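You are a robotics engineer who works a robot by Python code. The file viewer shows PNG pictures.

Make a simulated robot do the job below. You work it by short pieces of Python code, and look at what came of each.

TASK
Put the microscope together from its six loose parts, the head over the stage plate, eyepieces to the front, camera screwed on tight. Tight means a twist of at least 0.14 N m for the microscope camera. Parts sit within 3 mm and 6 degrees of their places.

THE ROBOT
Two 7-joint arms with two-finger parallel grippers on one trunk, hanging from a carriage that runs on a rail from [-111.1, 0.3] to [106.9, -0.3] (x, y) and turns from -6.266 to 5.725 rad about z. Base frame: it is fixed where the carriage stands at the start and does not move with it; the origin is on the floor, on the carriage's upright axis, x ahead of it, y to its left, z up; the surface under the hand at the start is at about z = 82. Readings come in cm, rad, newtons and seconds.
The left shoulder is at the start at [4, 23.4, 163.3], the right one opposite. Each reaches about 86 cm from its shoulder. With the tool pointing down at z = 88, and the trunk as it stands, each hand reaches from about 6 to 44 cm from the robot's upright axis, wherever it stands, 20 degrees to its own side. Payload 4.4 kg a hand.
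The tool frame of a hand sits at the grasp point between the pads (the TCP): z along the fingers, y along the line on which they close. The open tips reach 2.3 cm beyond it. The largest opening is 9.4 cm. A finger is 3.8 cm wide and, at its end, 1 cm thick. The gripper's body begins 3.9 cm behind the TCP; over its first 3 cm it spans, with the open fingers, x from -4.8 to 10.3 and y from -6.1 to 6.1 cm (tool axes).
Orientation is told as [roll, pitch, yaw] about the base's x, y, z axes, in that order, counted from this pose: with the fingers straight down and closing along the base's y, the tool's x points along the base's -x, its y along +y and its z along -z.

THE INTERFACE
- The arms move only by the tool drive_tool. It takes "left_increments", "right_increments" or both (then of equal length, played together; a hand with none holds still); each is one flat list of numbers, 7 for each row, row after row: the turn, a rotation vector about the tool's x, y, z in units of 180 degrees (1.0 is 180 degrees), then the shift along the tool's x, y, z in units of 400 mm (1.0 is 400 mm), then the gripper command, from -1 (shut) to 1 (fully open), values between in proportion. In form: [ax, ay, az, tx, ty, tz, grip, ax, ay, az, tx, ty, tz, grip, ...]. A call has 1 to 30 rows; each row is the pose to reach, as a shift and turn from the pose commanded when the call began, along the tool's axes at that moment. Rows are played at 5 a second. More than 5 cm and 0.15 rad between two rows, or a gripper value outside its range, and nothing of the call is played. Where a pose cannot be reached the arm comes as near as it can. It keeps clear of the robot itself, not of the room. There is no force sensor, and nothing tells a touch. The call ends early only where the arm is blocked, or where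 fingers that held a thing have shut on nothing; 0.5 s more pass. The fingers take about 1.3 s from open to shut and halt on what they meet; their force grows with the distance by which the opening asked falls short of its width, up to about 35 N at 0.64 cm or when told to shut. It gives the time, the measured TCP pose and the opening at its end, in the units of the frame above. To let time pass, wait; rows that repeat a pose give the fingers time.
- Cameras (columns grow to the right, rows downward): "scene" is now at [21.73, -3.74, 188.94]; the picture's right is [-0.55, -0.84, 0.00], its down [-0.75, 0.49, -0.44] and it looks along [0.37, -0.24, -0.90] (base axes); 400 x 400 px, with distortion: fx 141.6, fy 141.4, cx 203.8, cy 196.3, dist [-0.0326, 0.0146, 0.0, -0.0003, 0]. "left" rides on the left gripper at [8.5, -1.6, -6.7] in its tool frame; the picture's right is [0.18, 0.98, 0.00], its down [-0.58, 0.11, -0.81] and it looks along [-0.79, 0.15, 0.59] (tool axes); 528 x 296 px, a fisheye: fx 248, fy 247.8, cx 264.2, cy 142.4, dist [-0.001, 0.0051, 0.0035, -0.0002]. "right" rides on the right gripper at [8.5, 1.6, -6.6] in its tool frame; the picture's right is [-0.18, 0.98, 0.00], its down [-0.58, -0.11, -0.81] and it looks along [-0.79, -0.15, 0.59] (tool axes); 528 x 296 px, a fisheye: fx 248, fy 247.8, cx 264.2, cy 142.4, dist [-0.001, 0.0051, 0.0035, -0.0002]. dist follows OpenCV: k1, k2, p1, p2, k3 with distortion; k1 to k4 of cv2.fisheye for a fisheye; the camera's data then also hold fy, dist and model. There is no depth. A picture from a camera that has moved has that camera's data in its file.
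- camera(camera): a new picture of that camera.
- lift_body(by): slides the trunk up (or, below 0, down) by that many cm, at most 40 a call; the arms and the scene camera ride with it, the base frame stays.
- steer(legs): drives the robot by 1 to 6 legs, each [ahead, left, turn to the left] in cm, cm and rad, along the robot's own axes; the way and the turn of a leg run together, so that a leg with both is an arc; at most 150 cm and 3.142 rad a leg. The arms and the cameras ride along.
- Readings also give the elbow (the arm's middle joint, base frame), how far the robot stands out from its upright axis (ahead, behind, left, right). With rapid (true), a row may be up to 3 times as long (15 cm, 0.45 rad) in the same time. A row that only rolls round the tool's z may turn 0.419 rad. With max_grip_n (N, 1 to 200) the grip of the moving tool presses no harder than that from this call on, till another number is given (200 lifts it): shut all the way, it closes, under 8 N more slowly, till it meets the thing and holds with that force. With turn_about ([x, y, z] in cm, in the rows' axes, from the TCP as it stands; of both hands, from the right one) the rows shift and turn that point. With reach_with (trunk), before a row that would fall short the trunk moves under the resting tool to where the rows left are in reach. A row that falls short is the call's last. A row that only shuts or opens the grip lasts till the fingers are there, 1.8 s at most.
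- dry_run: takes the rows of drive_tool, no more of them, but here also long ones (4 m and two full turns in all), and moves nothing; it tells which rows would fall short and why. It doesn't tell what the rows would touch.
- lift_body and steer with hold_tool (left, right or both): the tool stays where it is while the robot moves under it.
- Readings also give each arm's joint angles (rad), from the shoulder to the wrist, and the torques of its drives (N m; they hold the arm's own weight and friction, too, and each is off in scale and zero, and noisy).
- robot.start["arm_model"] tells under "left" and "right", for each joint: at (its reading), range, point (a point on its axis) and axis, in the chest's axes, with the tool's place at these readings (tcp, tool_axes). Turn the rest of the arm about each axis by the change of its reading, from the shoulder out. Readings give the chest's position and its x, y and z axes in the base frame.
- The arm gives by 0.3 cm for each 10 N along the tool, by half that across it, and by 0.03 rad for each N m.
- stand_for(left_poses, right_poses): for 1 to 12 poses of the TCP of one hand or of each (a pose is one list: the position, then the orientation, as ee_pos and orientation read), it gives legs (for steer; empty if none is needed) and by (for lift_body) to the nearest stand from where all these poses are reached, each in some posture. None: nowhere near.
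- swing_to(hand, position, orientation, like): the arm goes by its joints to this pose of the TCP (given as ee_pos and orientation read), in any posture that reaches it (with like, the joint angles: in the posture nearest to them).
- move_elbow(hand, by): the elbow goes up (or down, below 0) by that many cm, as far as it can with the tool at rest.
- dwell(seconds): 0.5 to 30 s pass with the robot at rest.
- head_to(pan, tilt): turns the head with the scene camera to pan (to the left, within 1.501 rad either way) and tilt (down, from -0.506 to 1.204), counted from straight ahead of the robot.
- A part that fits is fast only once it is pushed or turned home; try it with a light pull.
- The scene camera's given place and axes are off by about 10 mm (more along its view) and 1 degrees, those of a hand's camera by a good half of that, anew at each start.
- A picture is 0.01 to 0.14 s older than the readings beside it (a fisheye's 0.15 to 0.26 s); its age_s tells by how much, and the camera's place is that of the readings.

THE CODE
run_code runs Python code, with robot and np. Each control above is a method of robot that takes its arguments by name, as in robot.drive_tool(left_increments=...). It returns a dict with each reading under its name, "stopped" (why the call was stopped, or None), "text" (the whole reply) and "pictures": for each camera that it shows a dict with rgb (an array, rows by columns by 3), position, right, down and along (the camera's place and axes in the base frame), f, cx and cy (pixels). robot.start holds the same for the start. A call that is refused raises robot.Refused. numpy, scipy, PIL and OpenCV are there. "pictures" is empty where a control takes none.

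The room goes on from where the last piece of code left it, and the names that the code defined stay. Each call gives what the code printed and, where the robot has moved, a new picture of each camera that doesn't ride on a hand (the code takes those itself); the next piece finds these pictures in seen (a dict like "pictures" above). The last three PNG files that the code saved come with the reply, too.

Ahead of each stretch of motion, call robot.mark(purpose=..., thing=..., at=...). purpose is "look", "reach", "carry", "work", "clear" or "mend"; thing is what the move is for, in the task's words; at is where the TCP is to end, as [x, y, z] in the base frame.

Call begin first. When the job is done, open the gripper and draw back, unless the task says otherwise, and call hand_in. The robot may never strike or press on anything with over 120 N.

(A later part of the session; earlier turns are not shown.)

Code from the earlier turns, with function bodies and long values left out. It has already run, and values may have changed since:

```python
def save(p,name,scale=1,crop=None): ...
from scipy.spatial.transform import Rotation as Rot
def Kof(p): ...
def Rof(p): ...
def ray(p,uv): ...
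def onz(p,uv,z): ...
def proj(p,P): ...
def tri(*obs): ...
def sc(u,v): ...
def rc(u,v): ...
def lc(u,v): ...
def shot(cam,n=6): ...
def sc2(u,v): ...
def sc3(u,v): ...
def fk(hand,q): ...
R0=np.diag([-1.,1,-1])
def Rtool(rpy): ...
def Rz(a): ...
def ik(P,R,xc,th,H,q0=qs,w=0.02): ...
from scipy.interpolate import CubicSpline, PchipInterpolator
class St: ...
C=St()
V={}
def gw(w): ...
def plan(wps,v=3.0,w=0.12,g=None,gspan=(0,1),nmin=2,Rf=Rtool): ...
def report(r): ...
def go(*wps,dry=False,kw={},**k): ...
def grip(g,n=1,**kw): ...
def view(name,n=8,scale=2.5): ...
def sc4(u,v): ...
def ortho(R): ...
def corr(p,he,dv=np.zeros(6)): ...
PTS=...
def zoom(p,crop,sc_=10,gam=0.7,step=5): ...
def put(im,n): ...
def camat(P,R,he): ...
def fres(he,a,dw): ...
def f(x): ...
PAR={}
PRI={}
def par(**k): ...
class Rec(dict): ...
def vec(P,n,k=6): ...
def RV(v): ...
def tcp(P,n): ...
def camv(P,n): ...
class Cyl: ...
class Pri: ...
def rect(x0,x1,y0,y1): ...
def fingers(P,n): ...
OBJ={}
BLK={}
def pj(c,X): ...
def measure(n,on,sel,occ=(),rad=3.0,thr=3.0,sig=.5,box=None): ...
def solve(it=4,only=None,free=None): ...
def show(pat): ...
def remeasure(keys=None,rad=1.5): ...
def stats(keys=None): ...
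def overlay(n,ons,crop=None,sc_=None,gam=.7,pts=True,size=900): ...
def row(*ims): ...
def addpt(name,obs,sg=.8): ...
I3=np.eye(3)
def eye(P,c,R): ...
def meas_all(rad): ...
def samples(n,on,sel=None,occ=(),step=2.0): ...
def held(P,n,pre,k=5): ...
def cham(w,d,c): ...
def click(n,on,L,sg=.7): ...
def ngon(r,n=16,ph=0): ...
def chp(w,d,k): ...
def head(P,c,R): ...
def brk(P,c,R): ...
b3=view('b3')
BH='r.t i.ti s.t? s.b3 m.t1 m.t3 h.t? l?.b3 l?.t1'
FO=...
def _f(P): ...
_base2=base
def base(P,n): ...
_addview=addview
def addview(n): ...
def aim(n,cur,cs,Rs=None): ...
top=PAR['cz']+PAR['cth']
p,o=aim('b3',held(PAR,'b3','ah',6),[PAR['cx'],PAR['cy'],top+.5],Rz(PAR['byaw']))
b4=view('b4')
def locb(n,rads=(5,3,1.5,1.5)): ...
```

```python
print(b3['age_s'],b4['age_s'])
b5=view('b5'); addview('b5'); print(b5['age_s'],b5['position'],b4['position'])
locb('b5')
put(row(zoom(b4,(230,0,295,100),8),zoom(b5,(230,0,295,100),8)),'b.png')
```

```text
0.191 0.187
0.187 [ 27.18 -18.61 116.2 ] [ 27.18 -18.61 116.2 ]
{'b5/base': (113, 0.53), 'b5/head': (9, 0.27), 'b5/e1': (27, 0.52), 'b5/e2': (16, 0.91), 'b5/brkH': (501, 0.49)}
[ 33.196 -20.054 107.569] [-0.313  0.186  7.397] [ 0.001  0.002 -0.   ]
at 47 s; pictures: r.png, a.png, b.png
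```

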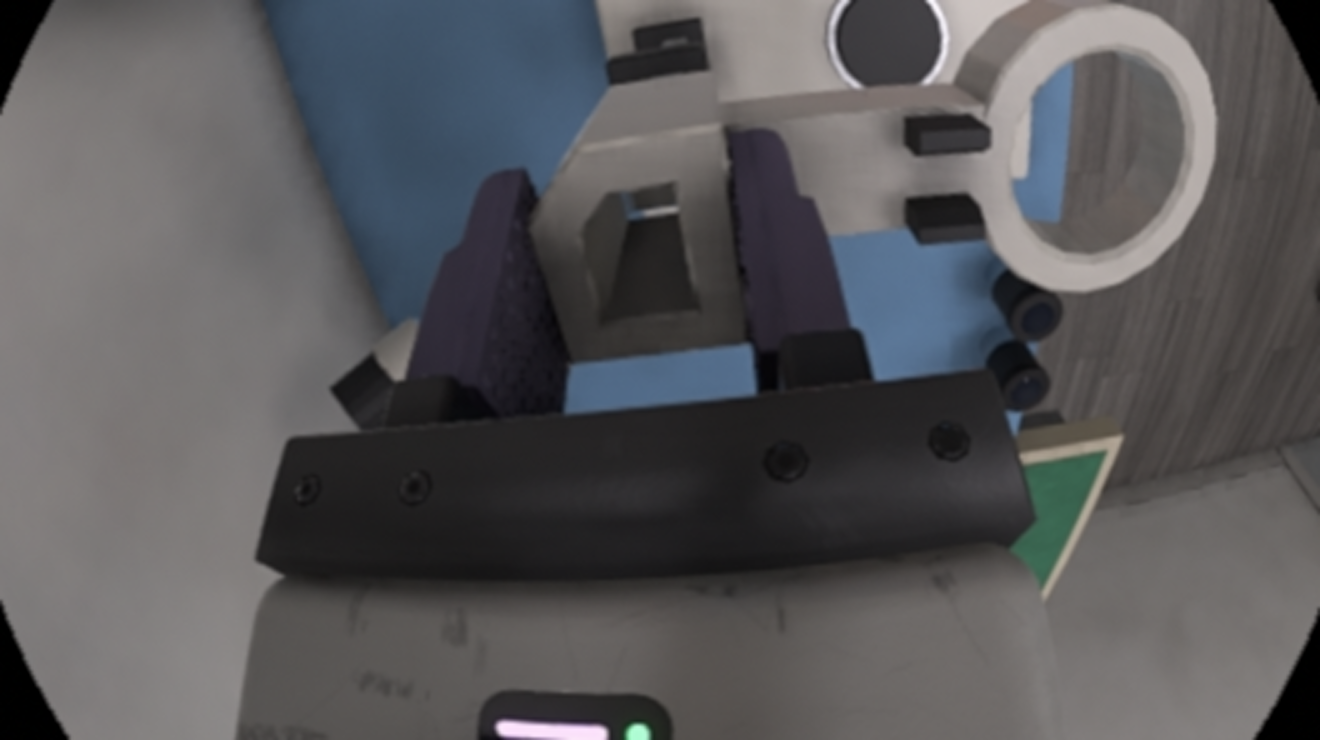

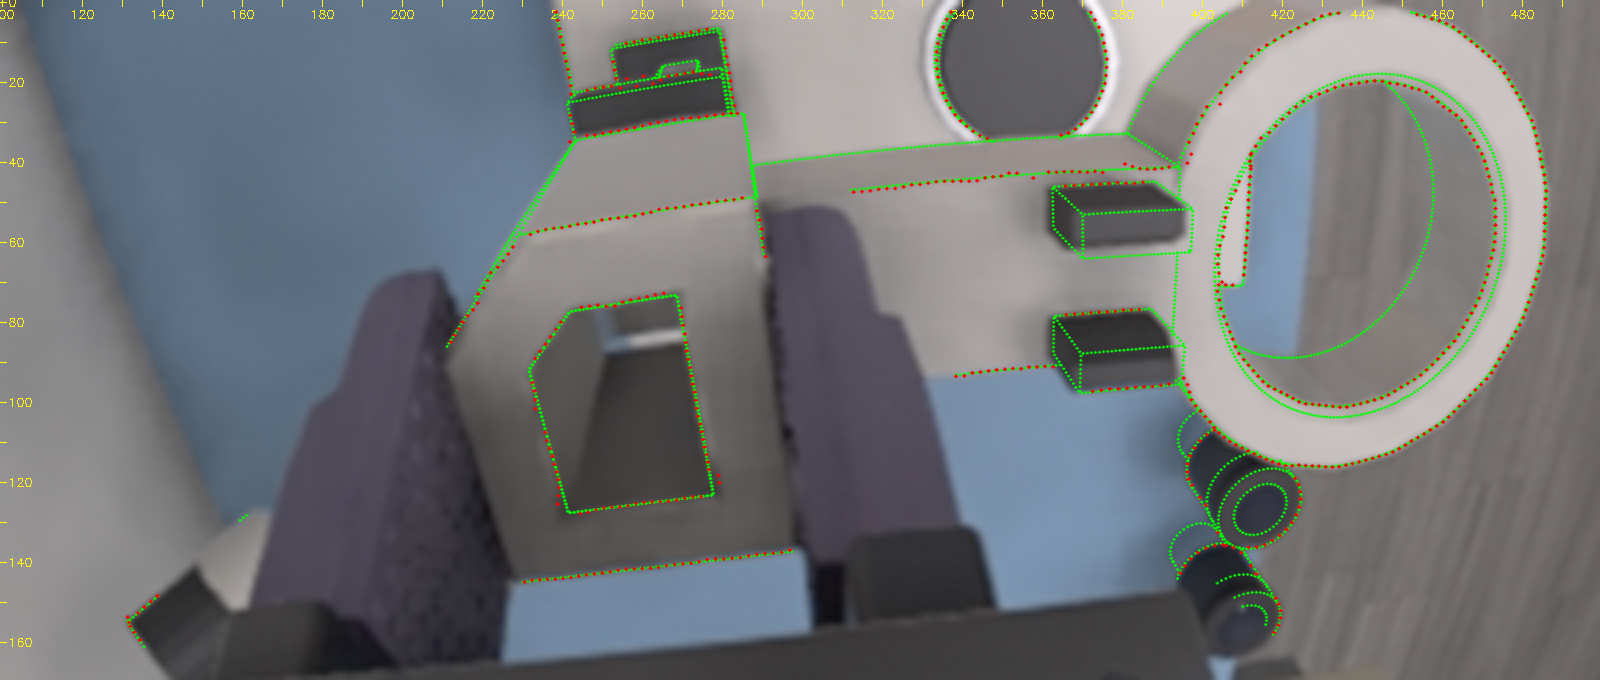

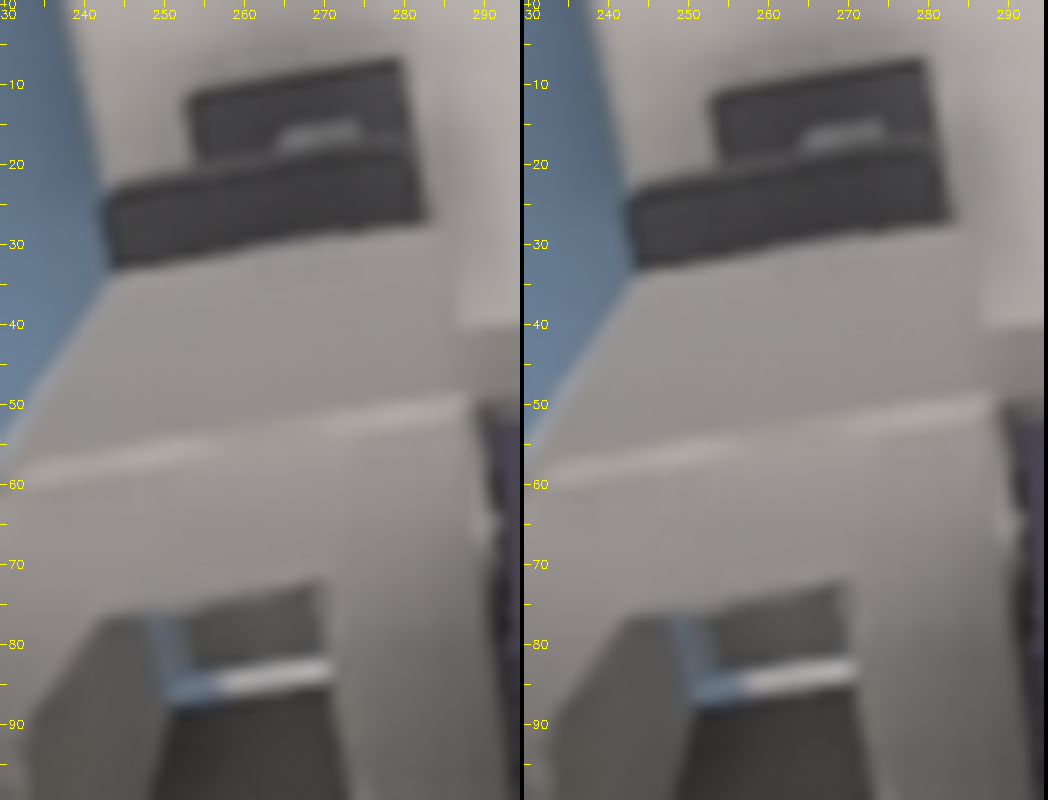

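```python
for k in [k for k in BLK if k[0]=='b5']: BLK.pop(k)
PRI['vb3_0']=(.4,.2);PRI['vb3_1']=(-.1,.1)
def plan(wps,v=3.0,w=0.12,g=None,gspan=(0,1),nmin=2,ease=True):
    P=np.array([C.p]+[np.array(a[0],float) for a in wps]); O=np.array([C.rpy]+[np.array(a[1],float) for a in wps])
    seg=[max(np.linalg.norm(P[i+1]-P[i])/v,np.linalg.norm(O[i+1]-O[i])/w,1e-3) for i in range(len(wps))]
    s=np.r_[0,np.cumsum(seg)]; f=PchipInterpolator(s,np.c_[P,O]) if len(wps)>1 else (lambda t: np.c_[P,O][0]+np.outer(t/s[-1],np.c_[P,O][1]-np.c_[P,O][0]))
    n=int(min(30-ease,max(nmin,np.ceil(s[-1])+2 if s[-1]>2 else np.ceil(s[-1])+1)))
    wt=np.ones(n)
    if n>=5: wt[0]=.35;wt[-1]=.25; wt[1]=.75;wt[-2]=.65
    elif n>=3: wt[0]=.7;wt[-1]=.45
    if ease: wt=np.r_[wt,.02]
    X=f(np.cumsum(wt)/wt.sum()*s[-1]); R=Rtool(C.rpy); rows=[]; n=len(wt)
    for i,x in enumerate(X):
        gg=C.g if g is None else C.g+(g-C.g)*np.clip(((i+1)/n-gspan[0])/(gspan[1]-gspan[0]),0,1)
        rows.append(np.r_[Rot.from_matrix(R.T@Rtool(x[3:])).as_rotvec()/np.pi,R.T@(x[:3]-C.p)/40,gg])
    return np.array(rows),X
def locb(n,rads=(5,3,1.5,1.5)):
    for rad in rads:
        measure(n,'base','b.t? f.b? f.t0 k.b3 k.t0 k.t2 p.t',occ=['brkH'],rad=rad,thr=4)
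        measure(n,'head','!t?.t !t?.s? t?.b !o.b',occ=['brkH'],rad=rad,thr=4)
        measure(n,'e1','m.b !m.s? !c.t',occ=['brkH','e2'],rad=rad,thr=5);measure(n,'e2','m.b !m.s? !c.t',occ=['brkH','e1'],rad=rad,thr=5)
        measure(n,'brkH',BH,rad=2,thr=3)
        solve(4,only=[k for k in BLK if k[0]==n],free=f'v{n}_*')
    stats([k for k in BLK if k[0]==n]); c,R=held(PAR,n,'ah',6); print(tcp(PAR,n)[0],c-[PAR['cx'],PAR['cy'],PAR['kz1']],Rot.from_matrix(R@Rz(-PAR['byaw'])).as_rotvec())
    BLK.pop((n,'brkH'))
    put(overlay(n,['brkH','base','head','e1','e2'],(100,0,500,170),4),'a.png')
r=go((C.p+[.34,-.12,-.15],C.rpy+[-.001,-.002,0]),v=.4)
b6=view('b6'); addview('b6'); locb('b6')
put(row(overlay('b4',['base'],(230,0,295,100),8,pts=False),overlay('b6',['base'],(230,0,295,100),8,pts=False)),'b.png')
```

```text
t=47.6 stop=None cmd=[ 33.401 -20.244 107.327] [-0.007  0.294 -0.006] err=[ 0.109 -0.116  0.023] rot=[0.004 0.005 0.001] w=3.85
   fk-cmd [ 0.176 -0.012 -0.075] elbow [8.57, -32.61, 128.33] out [43.7, 21.1, 58.5, 39.4] chest [22.03, -0.08, 160.27] [21.86, 0.05, 0.005]
   q [-0.581  0.269 -0.304  2.129  0.164 -1.773  0.41 ] tau [-2.98, 1.58, -0.1, 11.45, 0.48, -0.3, -0.15]
{'b6/base': (120, 0.72), 'b6/head': (11, 0.26), 'b6/e1': (28, 0.62), 'b6/e2': (19, 1.04), 'b6/brkH': (498, 0.48)}
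[ 33.422 -20.24  107.313] [-0.085  0.002  7.141] [0.001 0.001 0.001]
at 48 s; pictures: scene, r.png, a.png, b.png
```

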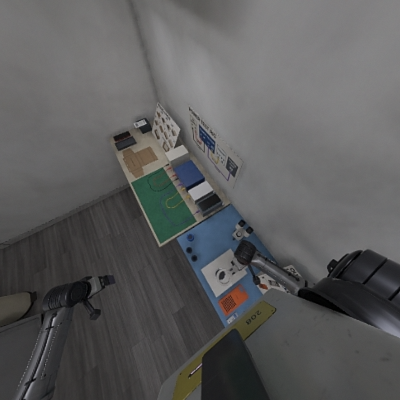

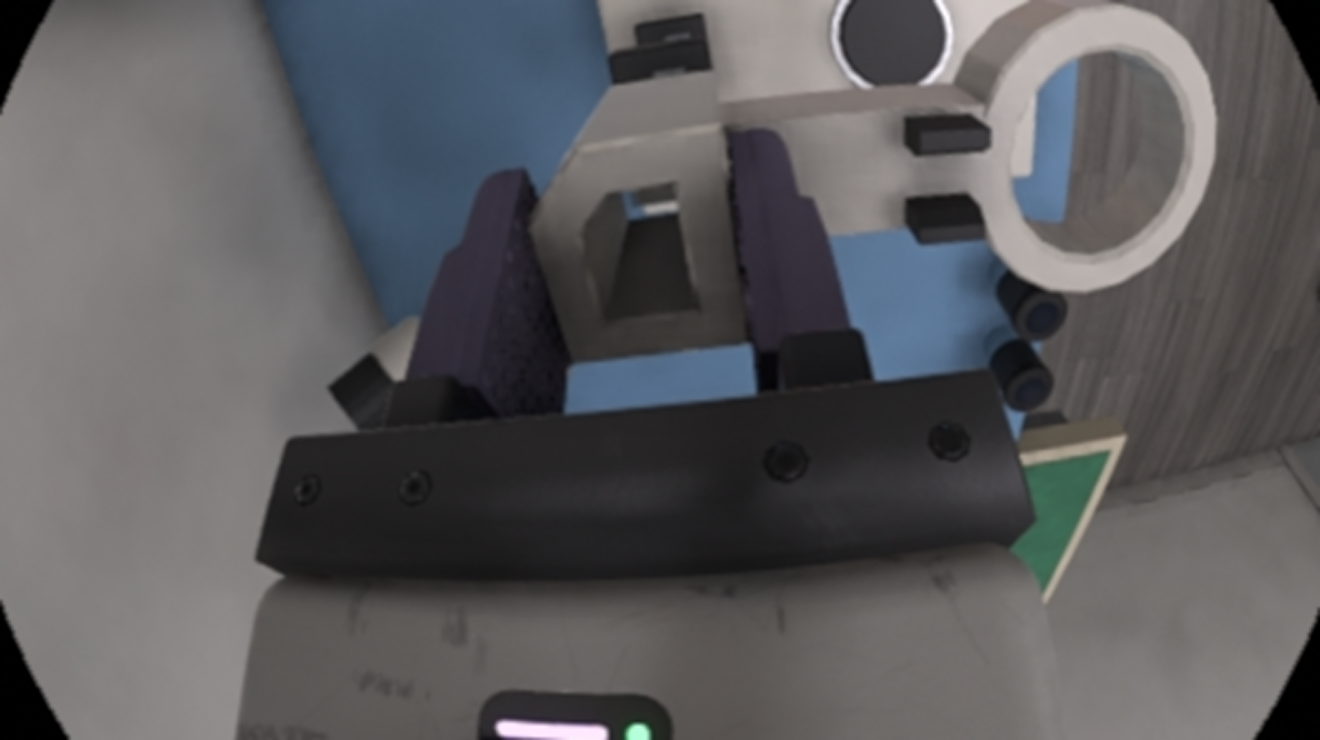

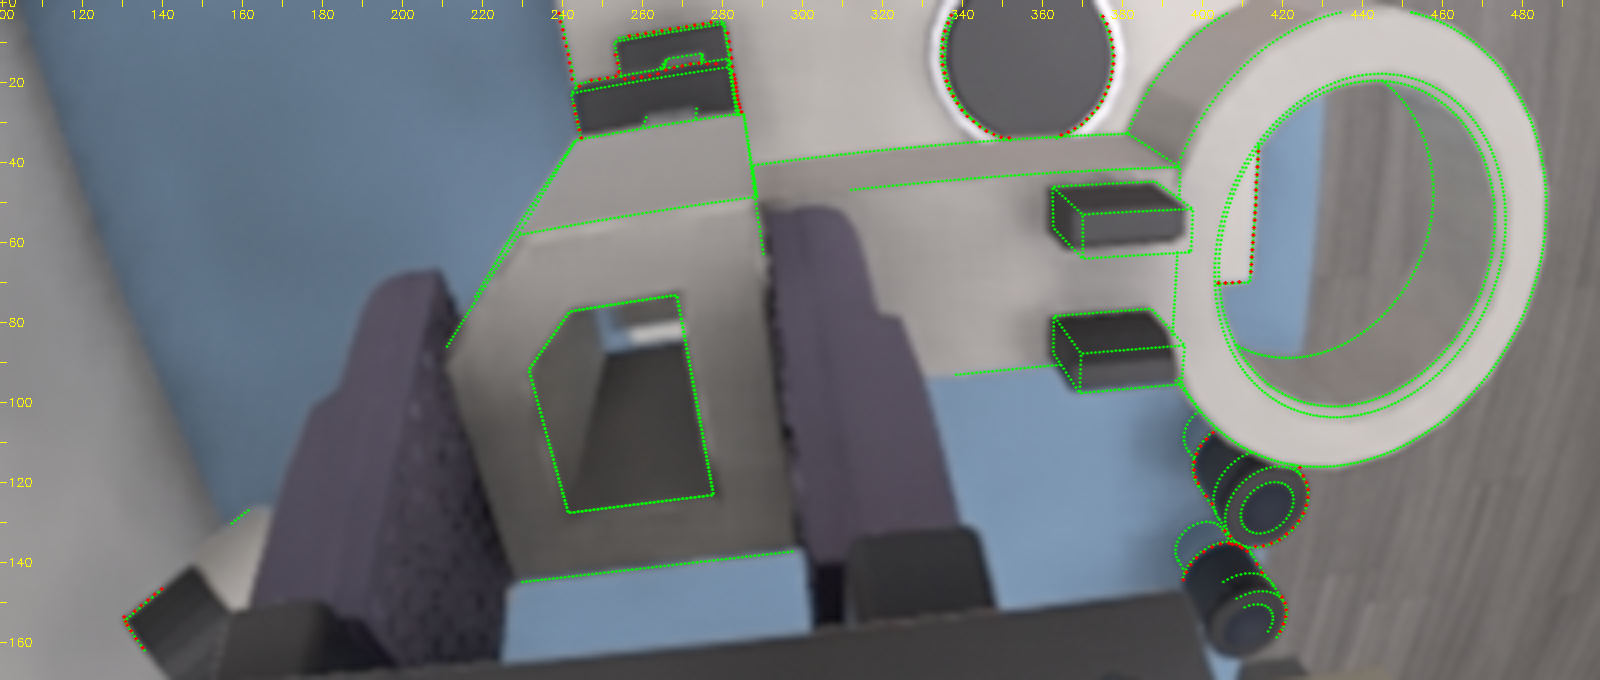

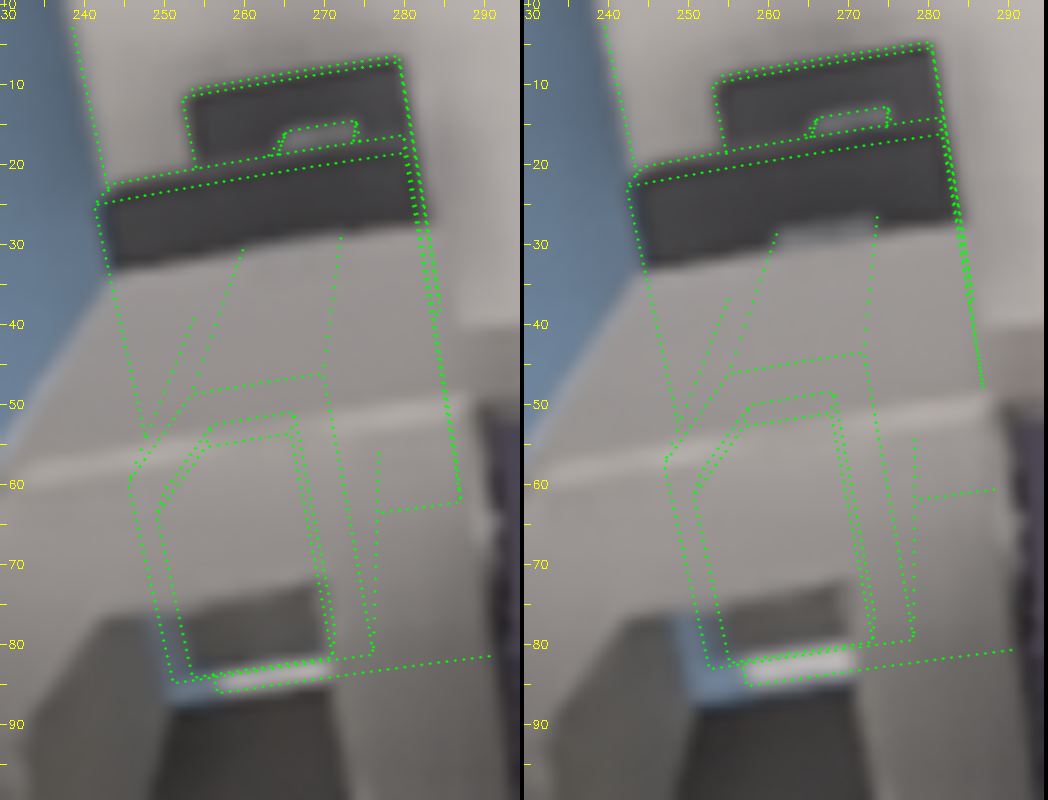

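```python
pb=C.p+[.06,0,0]; zseat=C.p[2]-7.14
r=go((pb+[0,0,-1.4],C.rpy),v=.5,ease=False)
e=np.array(r['right_ee_pos'])-C.p
if e[2]<.25:
    r=go((pb+[0,0,-3.0],C.rpy),v=.7,ease=False)
    e=np.array(r['right_ee_pos'])-C.p
    if e[2]<.25:
        r=go(([pb[0],pb[1],zseat+.6],C.rpy),v=.9)
b7=view('b7'); addview('b7'); locb('b7')
```

```text
t=48.7 stop=None cmd=[ 33.461 -20.244 105.927] [-0.007  0.294 -0.006] err=[0.009 0.014 0.023] rot=[0.004 0.008 0.001] w=3.86
   fk-cmd [0.017 0.021 0.023] elbow [8.83, -32.47, 128.02] out [43.7, 21.0, 58.5, 39.2] chest [22.02, -0.08, 160.27] [21.86, 0.05, 0.005]
   q [-0.576  0.265 -0.307  2.086  0.161 -1.738  0.405] tau [-2.6, 0.95, -0.09, 11.27, 0.41, -0.25, -0.16]
t=49.9 stop=None cmd=[ 33.461 -20.244 104.327] [-0.007  0.294 -0.006] err=[ 0.099  0.094 -0.017] rot=[0.    0.003 0.001] w=3.86
   fk-cmd [ 0.151  0.019 -0.049] elbow [9.19, -32.26, 127.63] out [43.7, 20.7, 58.5, 39.0] chest [22.02, -0.08, 160.27] [21.86, 0.05, 0.005]
   q [-0.565  0.26  -0.312  2.03   0.152 -1.689  0.4  ] tau [-3.14, 1.39, -0.13, 11.38, 0.36, -0.26, -0.15]
t=51.4 stop=None cmd=[ 33.461 -20.244 100.787] [-0.007  0.294 -0.006] err=[-0.041 -0.006  0.113] rot=[0.002 0.003 0.001] w=3.86
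   fk-cmd [ 0.151 -0.046  0.022] elbow [9.94, -32.09, 127.27] out [43.7, 19.8, 58.5, 38.5] chest [22.02, -0.07, 160.27] [21.85, 0.05, 0.005]
   q [-0.539  0.25  -0.319  1.908  0.15  -1.595  0.384] tau [-2.06, 1.39, 0.55, 10.88, 0.13, -0.37, -0.14]
{'b7/base': (143, 0.44), 'b7/e1': (45, 0.63), 'b7/e2': (5, 0.78), 'b7/brkH': (476, 0.57)}
[ 33.518 -20.201 100.894] [0.014 0.03  0.722] [-0.001  0.001  0.001]
at 51 s; pictures: scene, r.png, a.png
```

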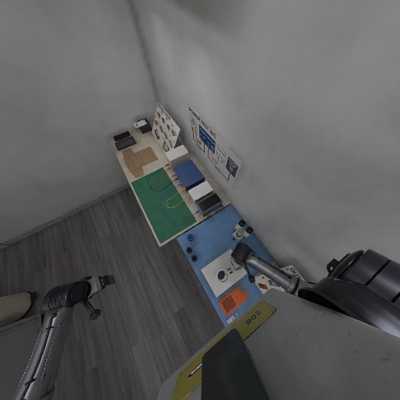

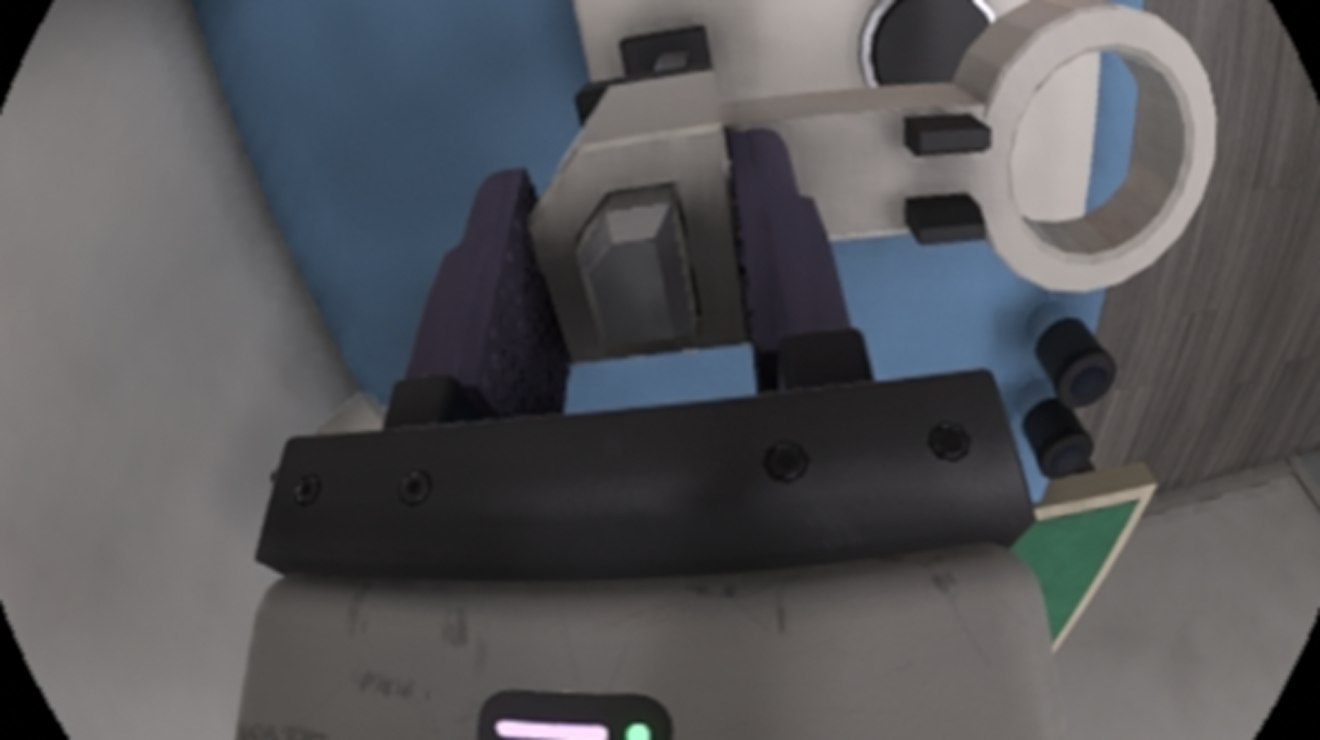

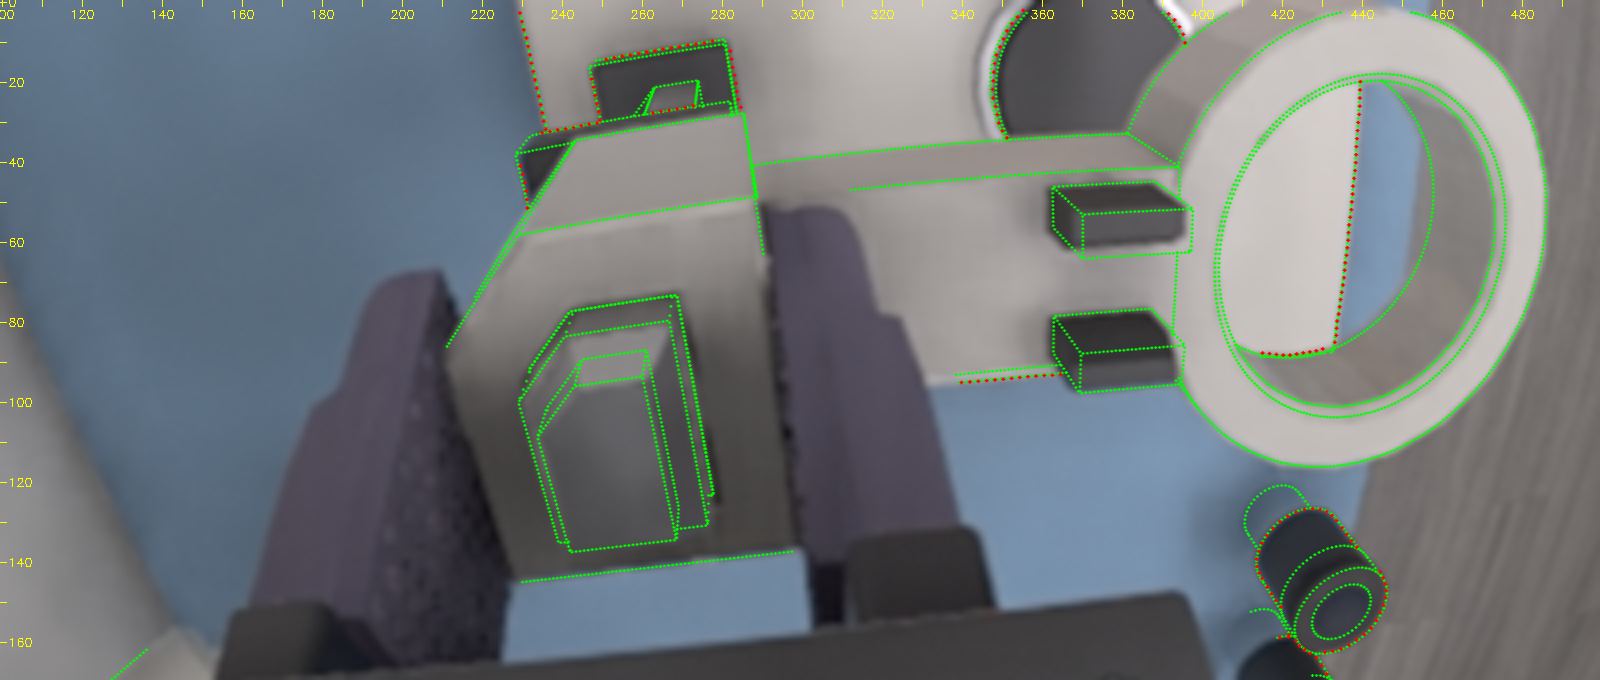

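```python
robot.mark(purpose='work',thing='bracket (microscope arm)',at=[33.5,-20.2,100.15])
r=go(([pb[0],pb[1],zseat-.65],C.rpy),v=.45)
b8=view('b8'); addview('b8'); locb('b8')
r=go(([pb[0],pb[1],zseat+.3],C.rpy),v=.45)
b9=view('b9'); addview('b9'); locb('b9')
```

```text
t=52.7 stop=None cmd=[ 33.461 -20.244  99.537] [-0.007  0.294 -0.006] err=[0.089 0.024 0.833] rot=[ 0.008  0.004 -0.   ] w=3.86
   fk-cmd [ 0.102 -0.002  0.78 ] elbow [9.97, -31.8, 127.21] out [43.6, 19.7, 58.4, 38.5] chest [22.0, -0.12, 160.3] [21.85, 0.05, 0.005]
   q [-0.534  0.246 -0.319  1.888  0.154 -1.583  0.379] tau [-1.66, 1.95, 0.89, 2.38, -0.61, 1.02, -0.1]
{'b8/base': (143, 0.71), 'b8/e1': (45, 0.63), 'b8/e2': (4, 0.97), 'b8/brkH': (468, 0.62)}
[ 33.463 -20.226 100.336] [-0.031  0.031  0.162] [ 0.004 -0.001  0.   ]
t=54.0 stop=None cmd=[ 33.461 -20.244 100.487] [-0.007  0.294 -0.006] err=[ 0.119  0.044 -0.067] rot=[ 0.003  0.003 -0.001] w=3.86
   fk-cmd [ 0.015 -0.041 -0.052] elbow [9.81, -31.81, 127.25] out [43.7, 19.8, 58.5, 38.5] chest [22.02, -0.06, 160.26] [21.86, 0.05, 0.005]
   q [-0.538  0.248 -0.319  1.895  0.15  -1.587  0.382] tau [-1.76, 1.37, 0.38, 10.6, 0.01, -0.36, -0.09]
{'b9/base': (141, 0.82), 'b9/e1': (45, 0.62), 'b9/e2': (4, 1.06), 'b9/brkH': (471, 0.6)}
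[ 33.391 -20.209 100.41 ] [-0.088  0.027  0.235] [ 0.    -0.004 -0.   ]
at 54 s; pictures: scene, r.png, a.png
```

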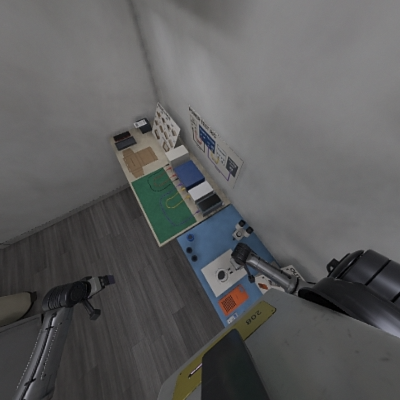

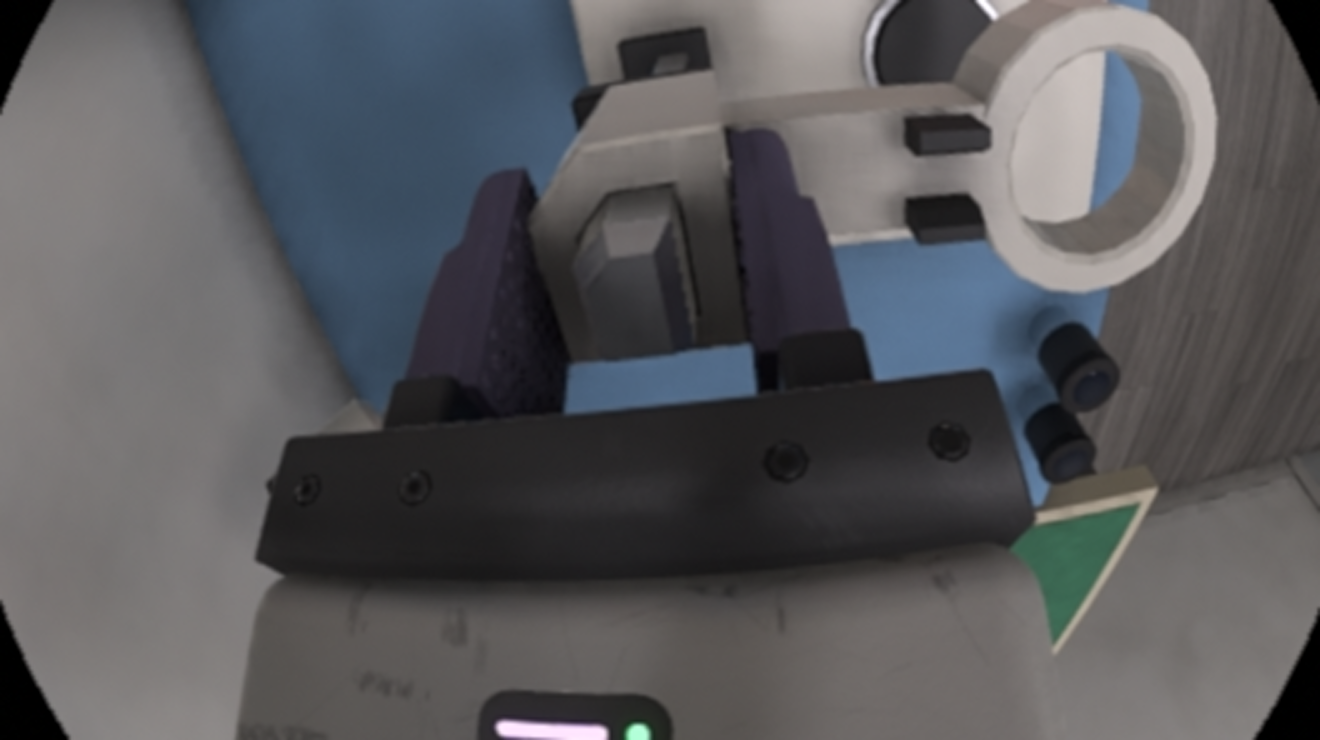

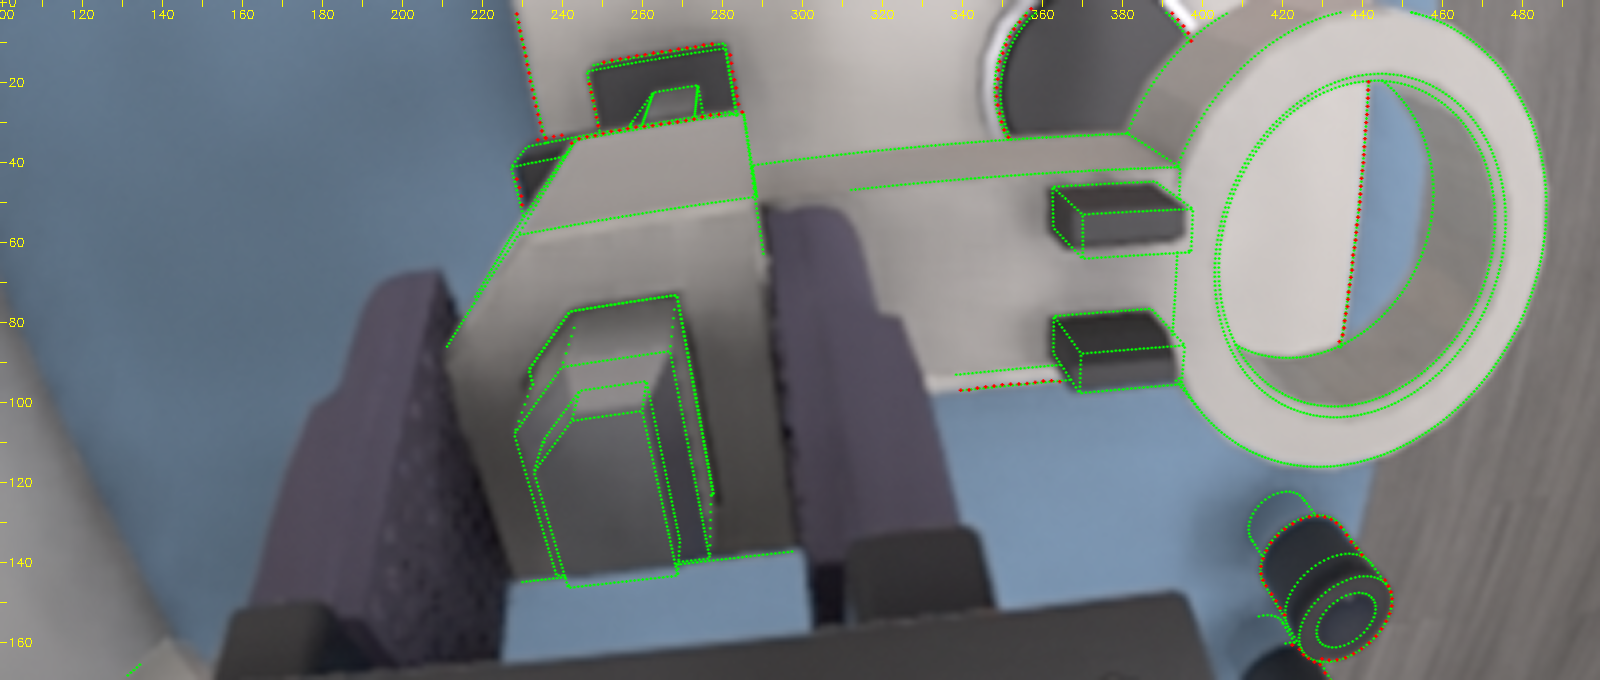

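```python
for n in ['b7','b8','b9']:
    for rad in (2,1.5):
        measure(n,'base','b.t? f.b? f.t0 k.t0 p.t T.t?',occ=['brkH'],rad=rad,thr=3); solve(4,only=[k for k in BLK if k[0]==n],free=f'v{n}_*')
    print(n,tcp(PAR,n)[0],held(PAR,n,'ah',6)[0]-[PAR['cx'],PAR['cy'],PAR['kz1']])
put(row(*[zoom(V[n],(220,65,290,155),6,.6) for n in ['b7','b8','b9']]),'a.png')
```

```text
b7 [ 33.481 -20.234 100.889] [-0.017  0.002  0.716]
b8 [ 33.518 -20.261 100.342] [0.013 0.002 0.169]
b9 [ 33.465 -20.238 100.422] [-0.029  0.003  0.248]
at 54 s; pictures: a.png
```

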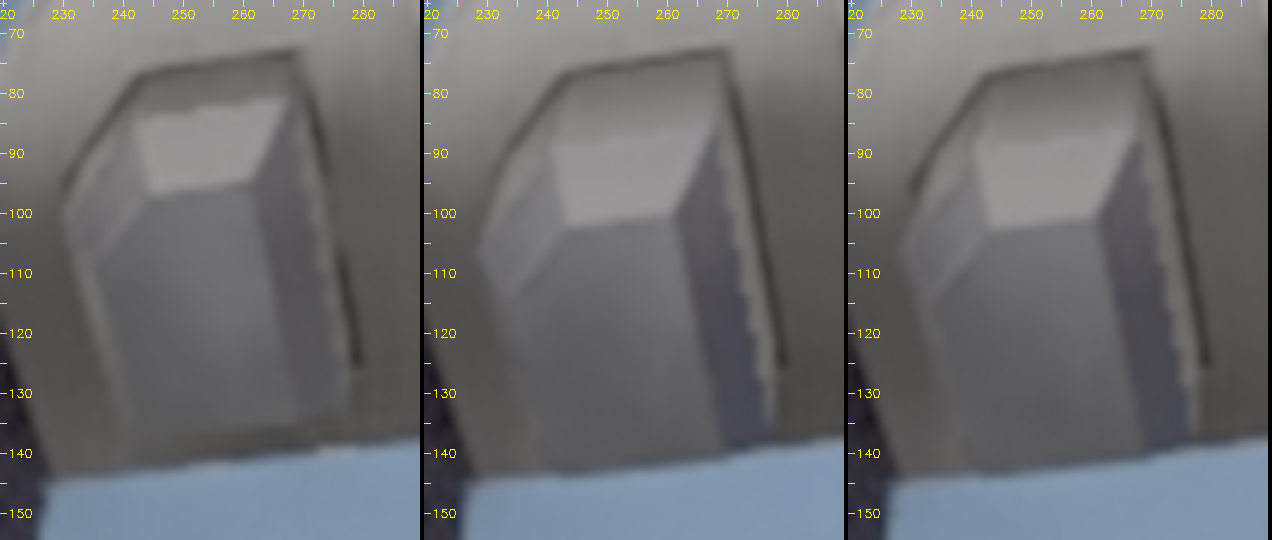

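```python
r=go(([pb[0],pb[1],zseat+.55],C.rpy),v=.45)
b10=view('b10'); addview('b10'); locb('b10')
put(row(*[zoom(V[n],(220,65,290,155),6,.6) for n in ['b8','b9','b10']]),'a.png')
```

```text
t=54.7 stop=None cmd=[ 33.461 -20.244 100.737] [-0.007  0.294 -0.006] err=[-0.021 -0.006  0.033] rot=[-0.001  0.002  0.001] w=3.86
   fk-cmd [0.118 0.054 0.011] elbow [9.51, -31.81, 127.09] out [43.7, 19.8, 58.5, 38.5] chest [22.02, -0.08, 160.27] [21.86, 0.05, 0.005]
   q [-0.539  0.248 -0.321  1.906  0.147 -1.593  0.386] tau [-3.43, 1.51, -0.05, 11.05, 0.37, -0.36, -0.11]
{'b10/base': (138, 0.44), 'b10/e1': (46, 0.61), 'b10/e2': (6, 1.02), 'b10/brkH': (466, 0.6)}
[ 33.536 -20.176 100.668] [0.037 0.045 0.495] [-0.003 -0.     0.   ]
at 55 s; pictures: scene, r.png, a.png
```

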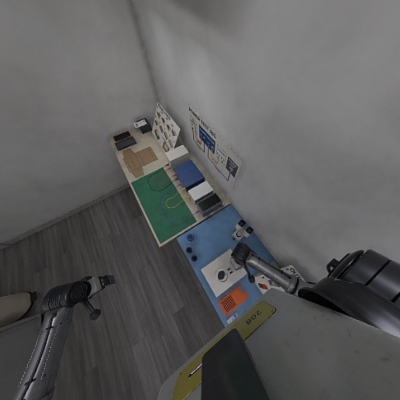

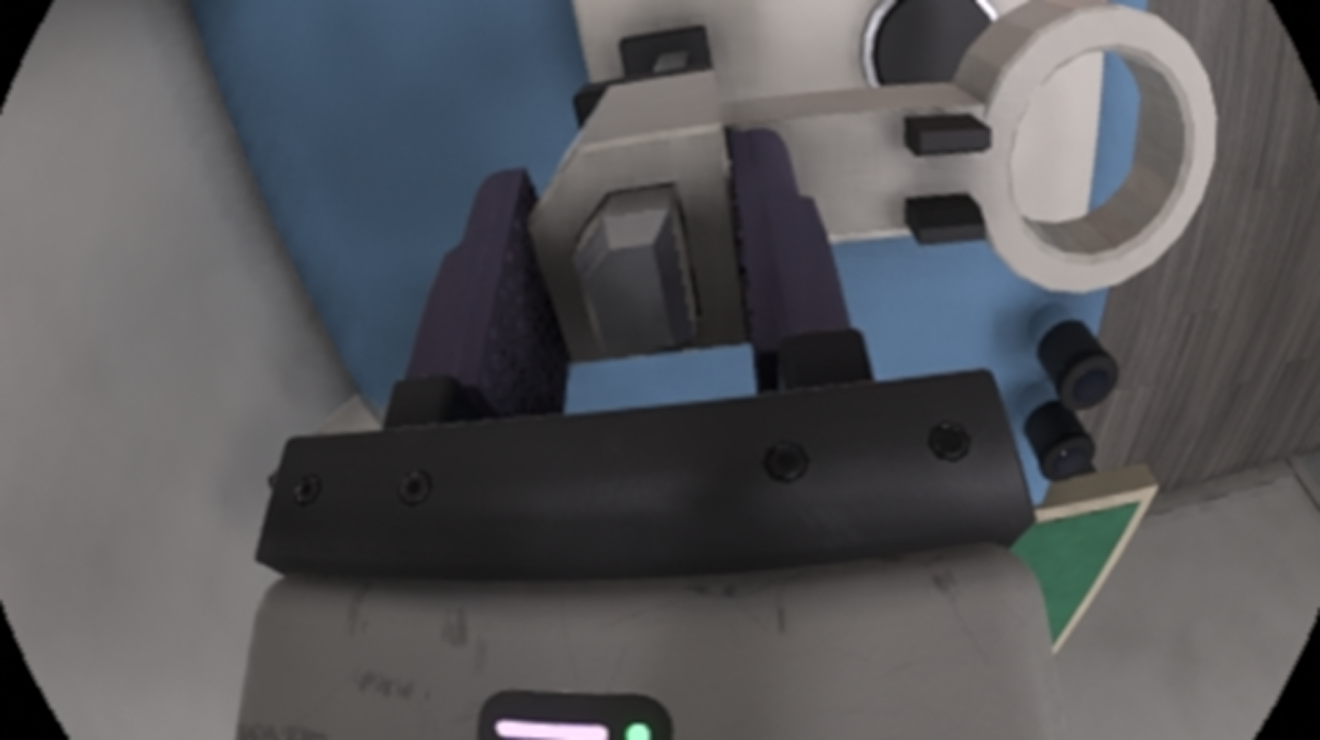

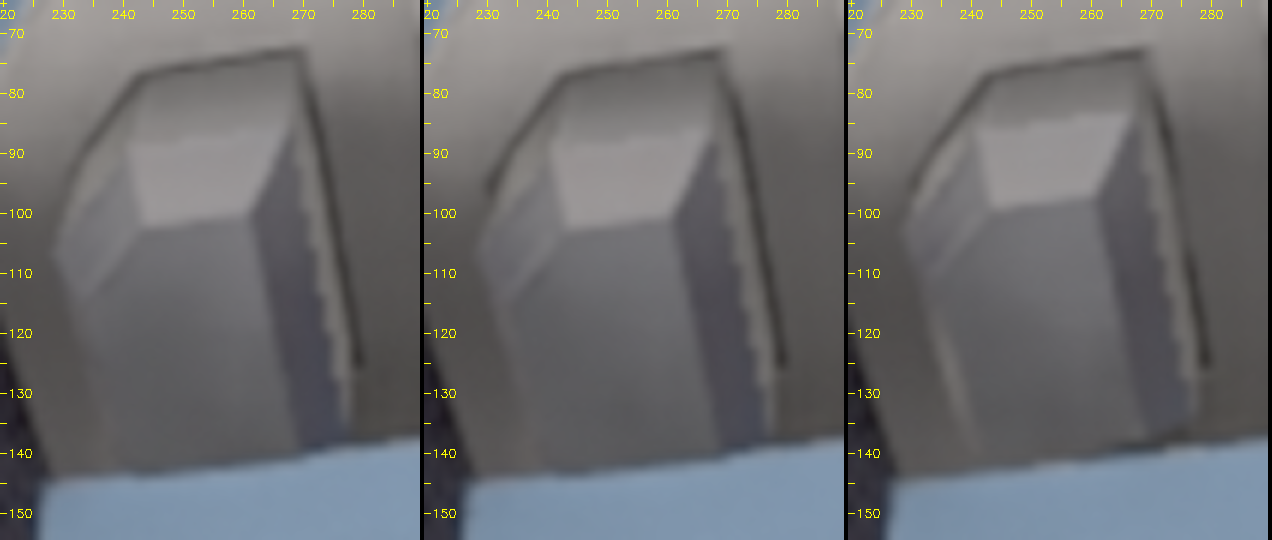

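```python
r=go(([pb[0],pb[1],zseat-.1],C.rpy),v=.4,ease=False)
robot.mark(purpose='clear',thing='bracket (microscope arm)',at=[33.8,-20.4,106])
r=go(([pb[0],pb[1],zseat+.5],C.rpy),v=.2,g=gw(6.0),gspan=(0,.2),nmin=4)
b11=view('b11'); addview('b11')
for k in [k for k in BLK if k[0] in ('b8','b9','b10','b4')]: BLK.pop(k)
par(as0=(0,.05),as1=(0,.05),as2=(.17,.3),as3=(0,.02),as4=(0,.02),as5=(0,.03))
def brkS(P):
    d=vec(P,'as'); R=RV(d[3:])@Rz(P['byaw']); return np.array([P['cx'],P['cy'],P['kz1']])+d[:3]+R@[0,P['aL'],0],R
OBJ['brkS']=lambda P,n: brk(P,*brkS(P))
n='b11'
for rad in (4,2,1.5):
    measure(n,'base','b.t? f.b? f.t0 k.t0 p.t T.t?',occ=['brkS'],rad=rad,thr=3); measure(n,'e1','m.b !m.s? !c.t',occ=['brkS','e2'],rad=rad,thr=5); measure(n,'brkS','r.t i.ti s.t? s.b3 m.t3 l?.b3',occ=['base'],rad=rad,thr=3)
    solve(4,only=[k for k in BLK if k[0]==n],free=f'v{n}_* as[0-5]')
stats([k for k in BLK if k[0]==n]); show('as[0-5]'); print(brkS(PAR)[0])
put(overlay(n,['brkS','base','e1'],(100,0,500,170),4),'a.png')
```

```text
t=55.6 stop=None cmd=[ 33.461 -20.244 100.087] [-0.007  0.294 -0.006] err=[0.109 0.024 0.413] rot=[0.005 0.007 0.003] w=3.86
   fk-cmd [-0.001  0.071  0.262] elbow [9.89, -31.79, 127.42] out [43.7, 19.7, 58.5, 38.5] chest [22.02, -0.1, 160.29] [21.85, 0.05, 0.005]
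   q [-0.536  0.246 -0.321  1.89   0.152 -1.585  0.38 ] tau [-2.67, 1.52, 0.37, 7.15, 0.04, 0.34, -0.14]
t=57.4 stop=None cmd=[ 33.461 -20.244 100.687] [-0.007  0.294 -0.006] err=[-0.131  0.114 -0.027] rot=[ 0.    -0.001  0.001] w=6.05
   fk-cmd [-0.005 -0.001 -0.085] elbow [9.94, -31.85, 127.43] out [43.7, 19.9, 58.5, 38.5] chest [22.03, -0.09, 160.27] [21.86, 0.05, 0.005]
   q [-0.541  0.248 -0.321  1.902  0.145 -1.588  0.386] tau [-2.84, 1.29, -0.09, 9.12, 0.14, -0.23, -0.1]
{'b11/base': (152, 0.72), 'b11/e1': (46, 0.66), 'b11/brkS': (445, 0.87)}
as0=-0.057(0.013)  as1=-0.001(0.006)  as2=0.214(0.022)  as3=-0.006(0.001)  as4=0.018(0.002)  as5=-0.001(0.001)
[32.967 -8.758 95.06 ]
at 57 s; pictures: scene, r.png, a.png
```

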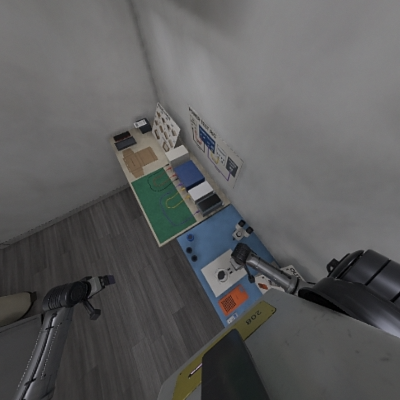

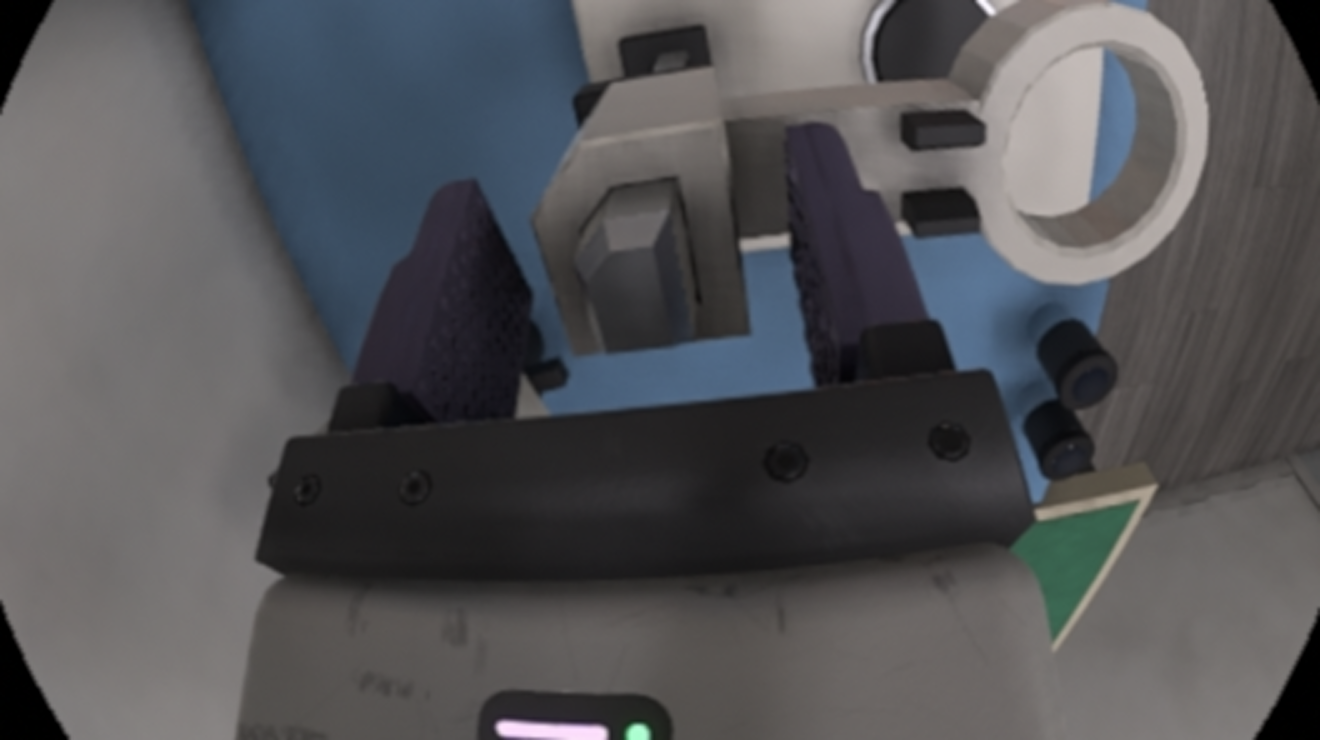

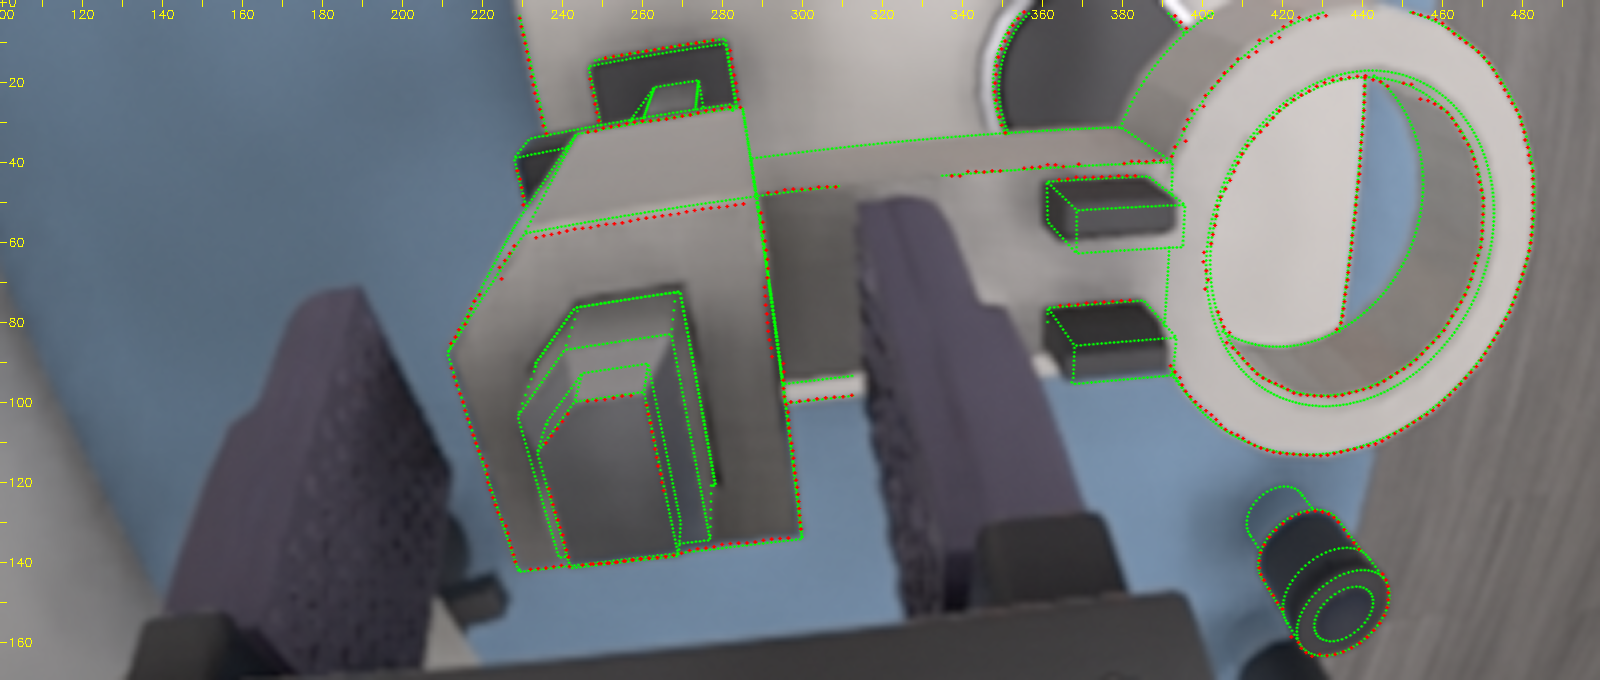

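```python
PRI['as4']=(0,.004);PRI['as0']=(0,.03)
measure('b11','brkS','r.t i.ti s.t0 s.t1 s.b3 m.t3 l?.b3',occ=['base'],rad=2,thr=5)
solve(3); show('as[0-5] gx gy gyaw zt'); print(brkS(PAR)[0])
hy=PAR['gyaw']-1.5*np.pi; G=np.array([PAR['gx'],PAR['gy'],PAR['zt']+11.0])+Rz(PAR['gyaw'])@[0,-2.3,0]; print(G,hy)
robot.mark(purpose='reach',thing='head',at=[float(a) for a in G])
r=go(((33.6,-20.3,105.5),(0,.28,-.03)),((40,-25,107),(0,.19,-.7)),(G+[0,0,6],(0,.1,hy)),v=2.6,w=.115,g=gw(7.4),gspan=(.3,1))
h1=view('h1'); addview('h1')
put(overlay('h1',['head','base','brkS'],(0,0,528,220),3),'a.png')
```

```text
zt=82.073(0.088)  gx=46.422(0.069)  gy=-32.950(0.050)  gyaw=3.349(0.002)  as0=-0.022(0.019)  as1=-0.020(0.011)  as2=0.194(0.043)  as3=-0.011(0.002)  as4=0.003(0.002)  as5=-0.002(0.001)
[33.003 -8.747 94.986]
[ 45.948 -30.7    93.073] -1.3631184182539435
t=61.2 stop=None cmd=[ 45.948 -30.7    99.073] [ 0.     0.1   -1.363] err=[ 0.032  0.08  -0.053] rot=[-0.001 -0.     0.004] w=7.31
   fk-cmd [ 0.006  0.062 -0.041] elbow [16.05, -23.08, 123.83] out [43.7, 12.8, 58.5, 37.3] chest [22.02, -0.09, 160.27] [21.86, 0.05, 0.005]
   q [-0.344 -0.038  0.284  1.733  0.148 -1.442  1.058] tau [1.96, 1.22, -0.17, 10.58, 0.08, -0.03, -0.12]
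at 61 s; pictures: scene, r.png, a.png
```

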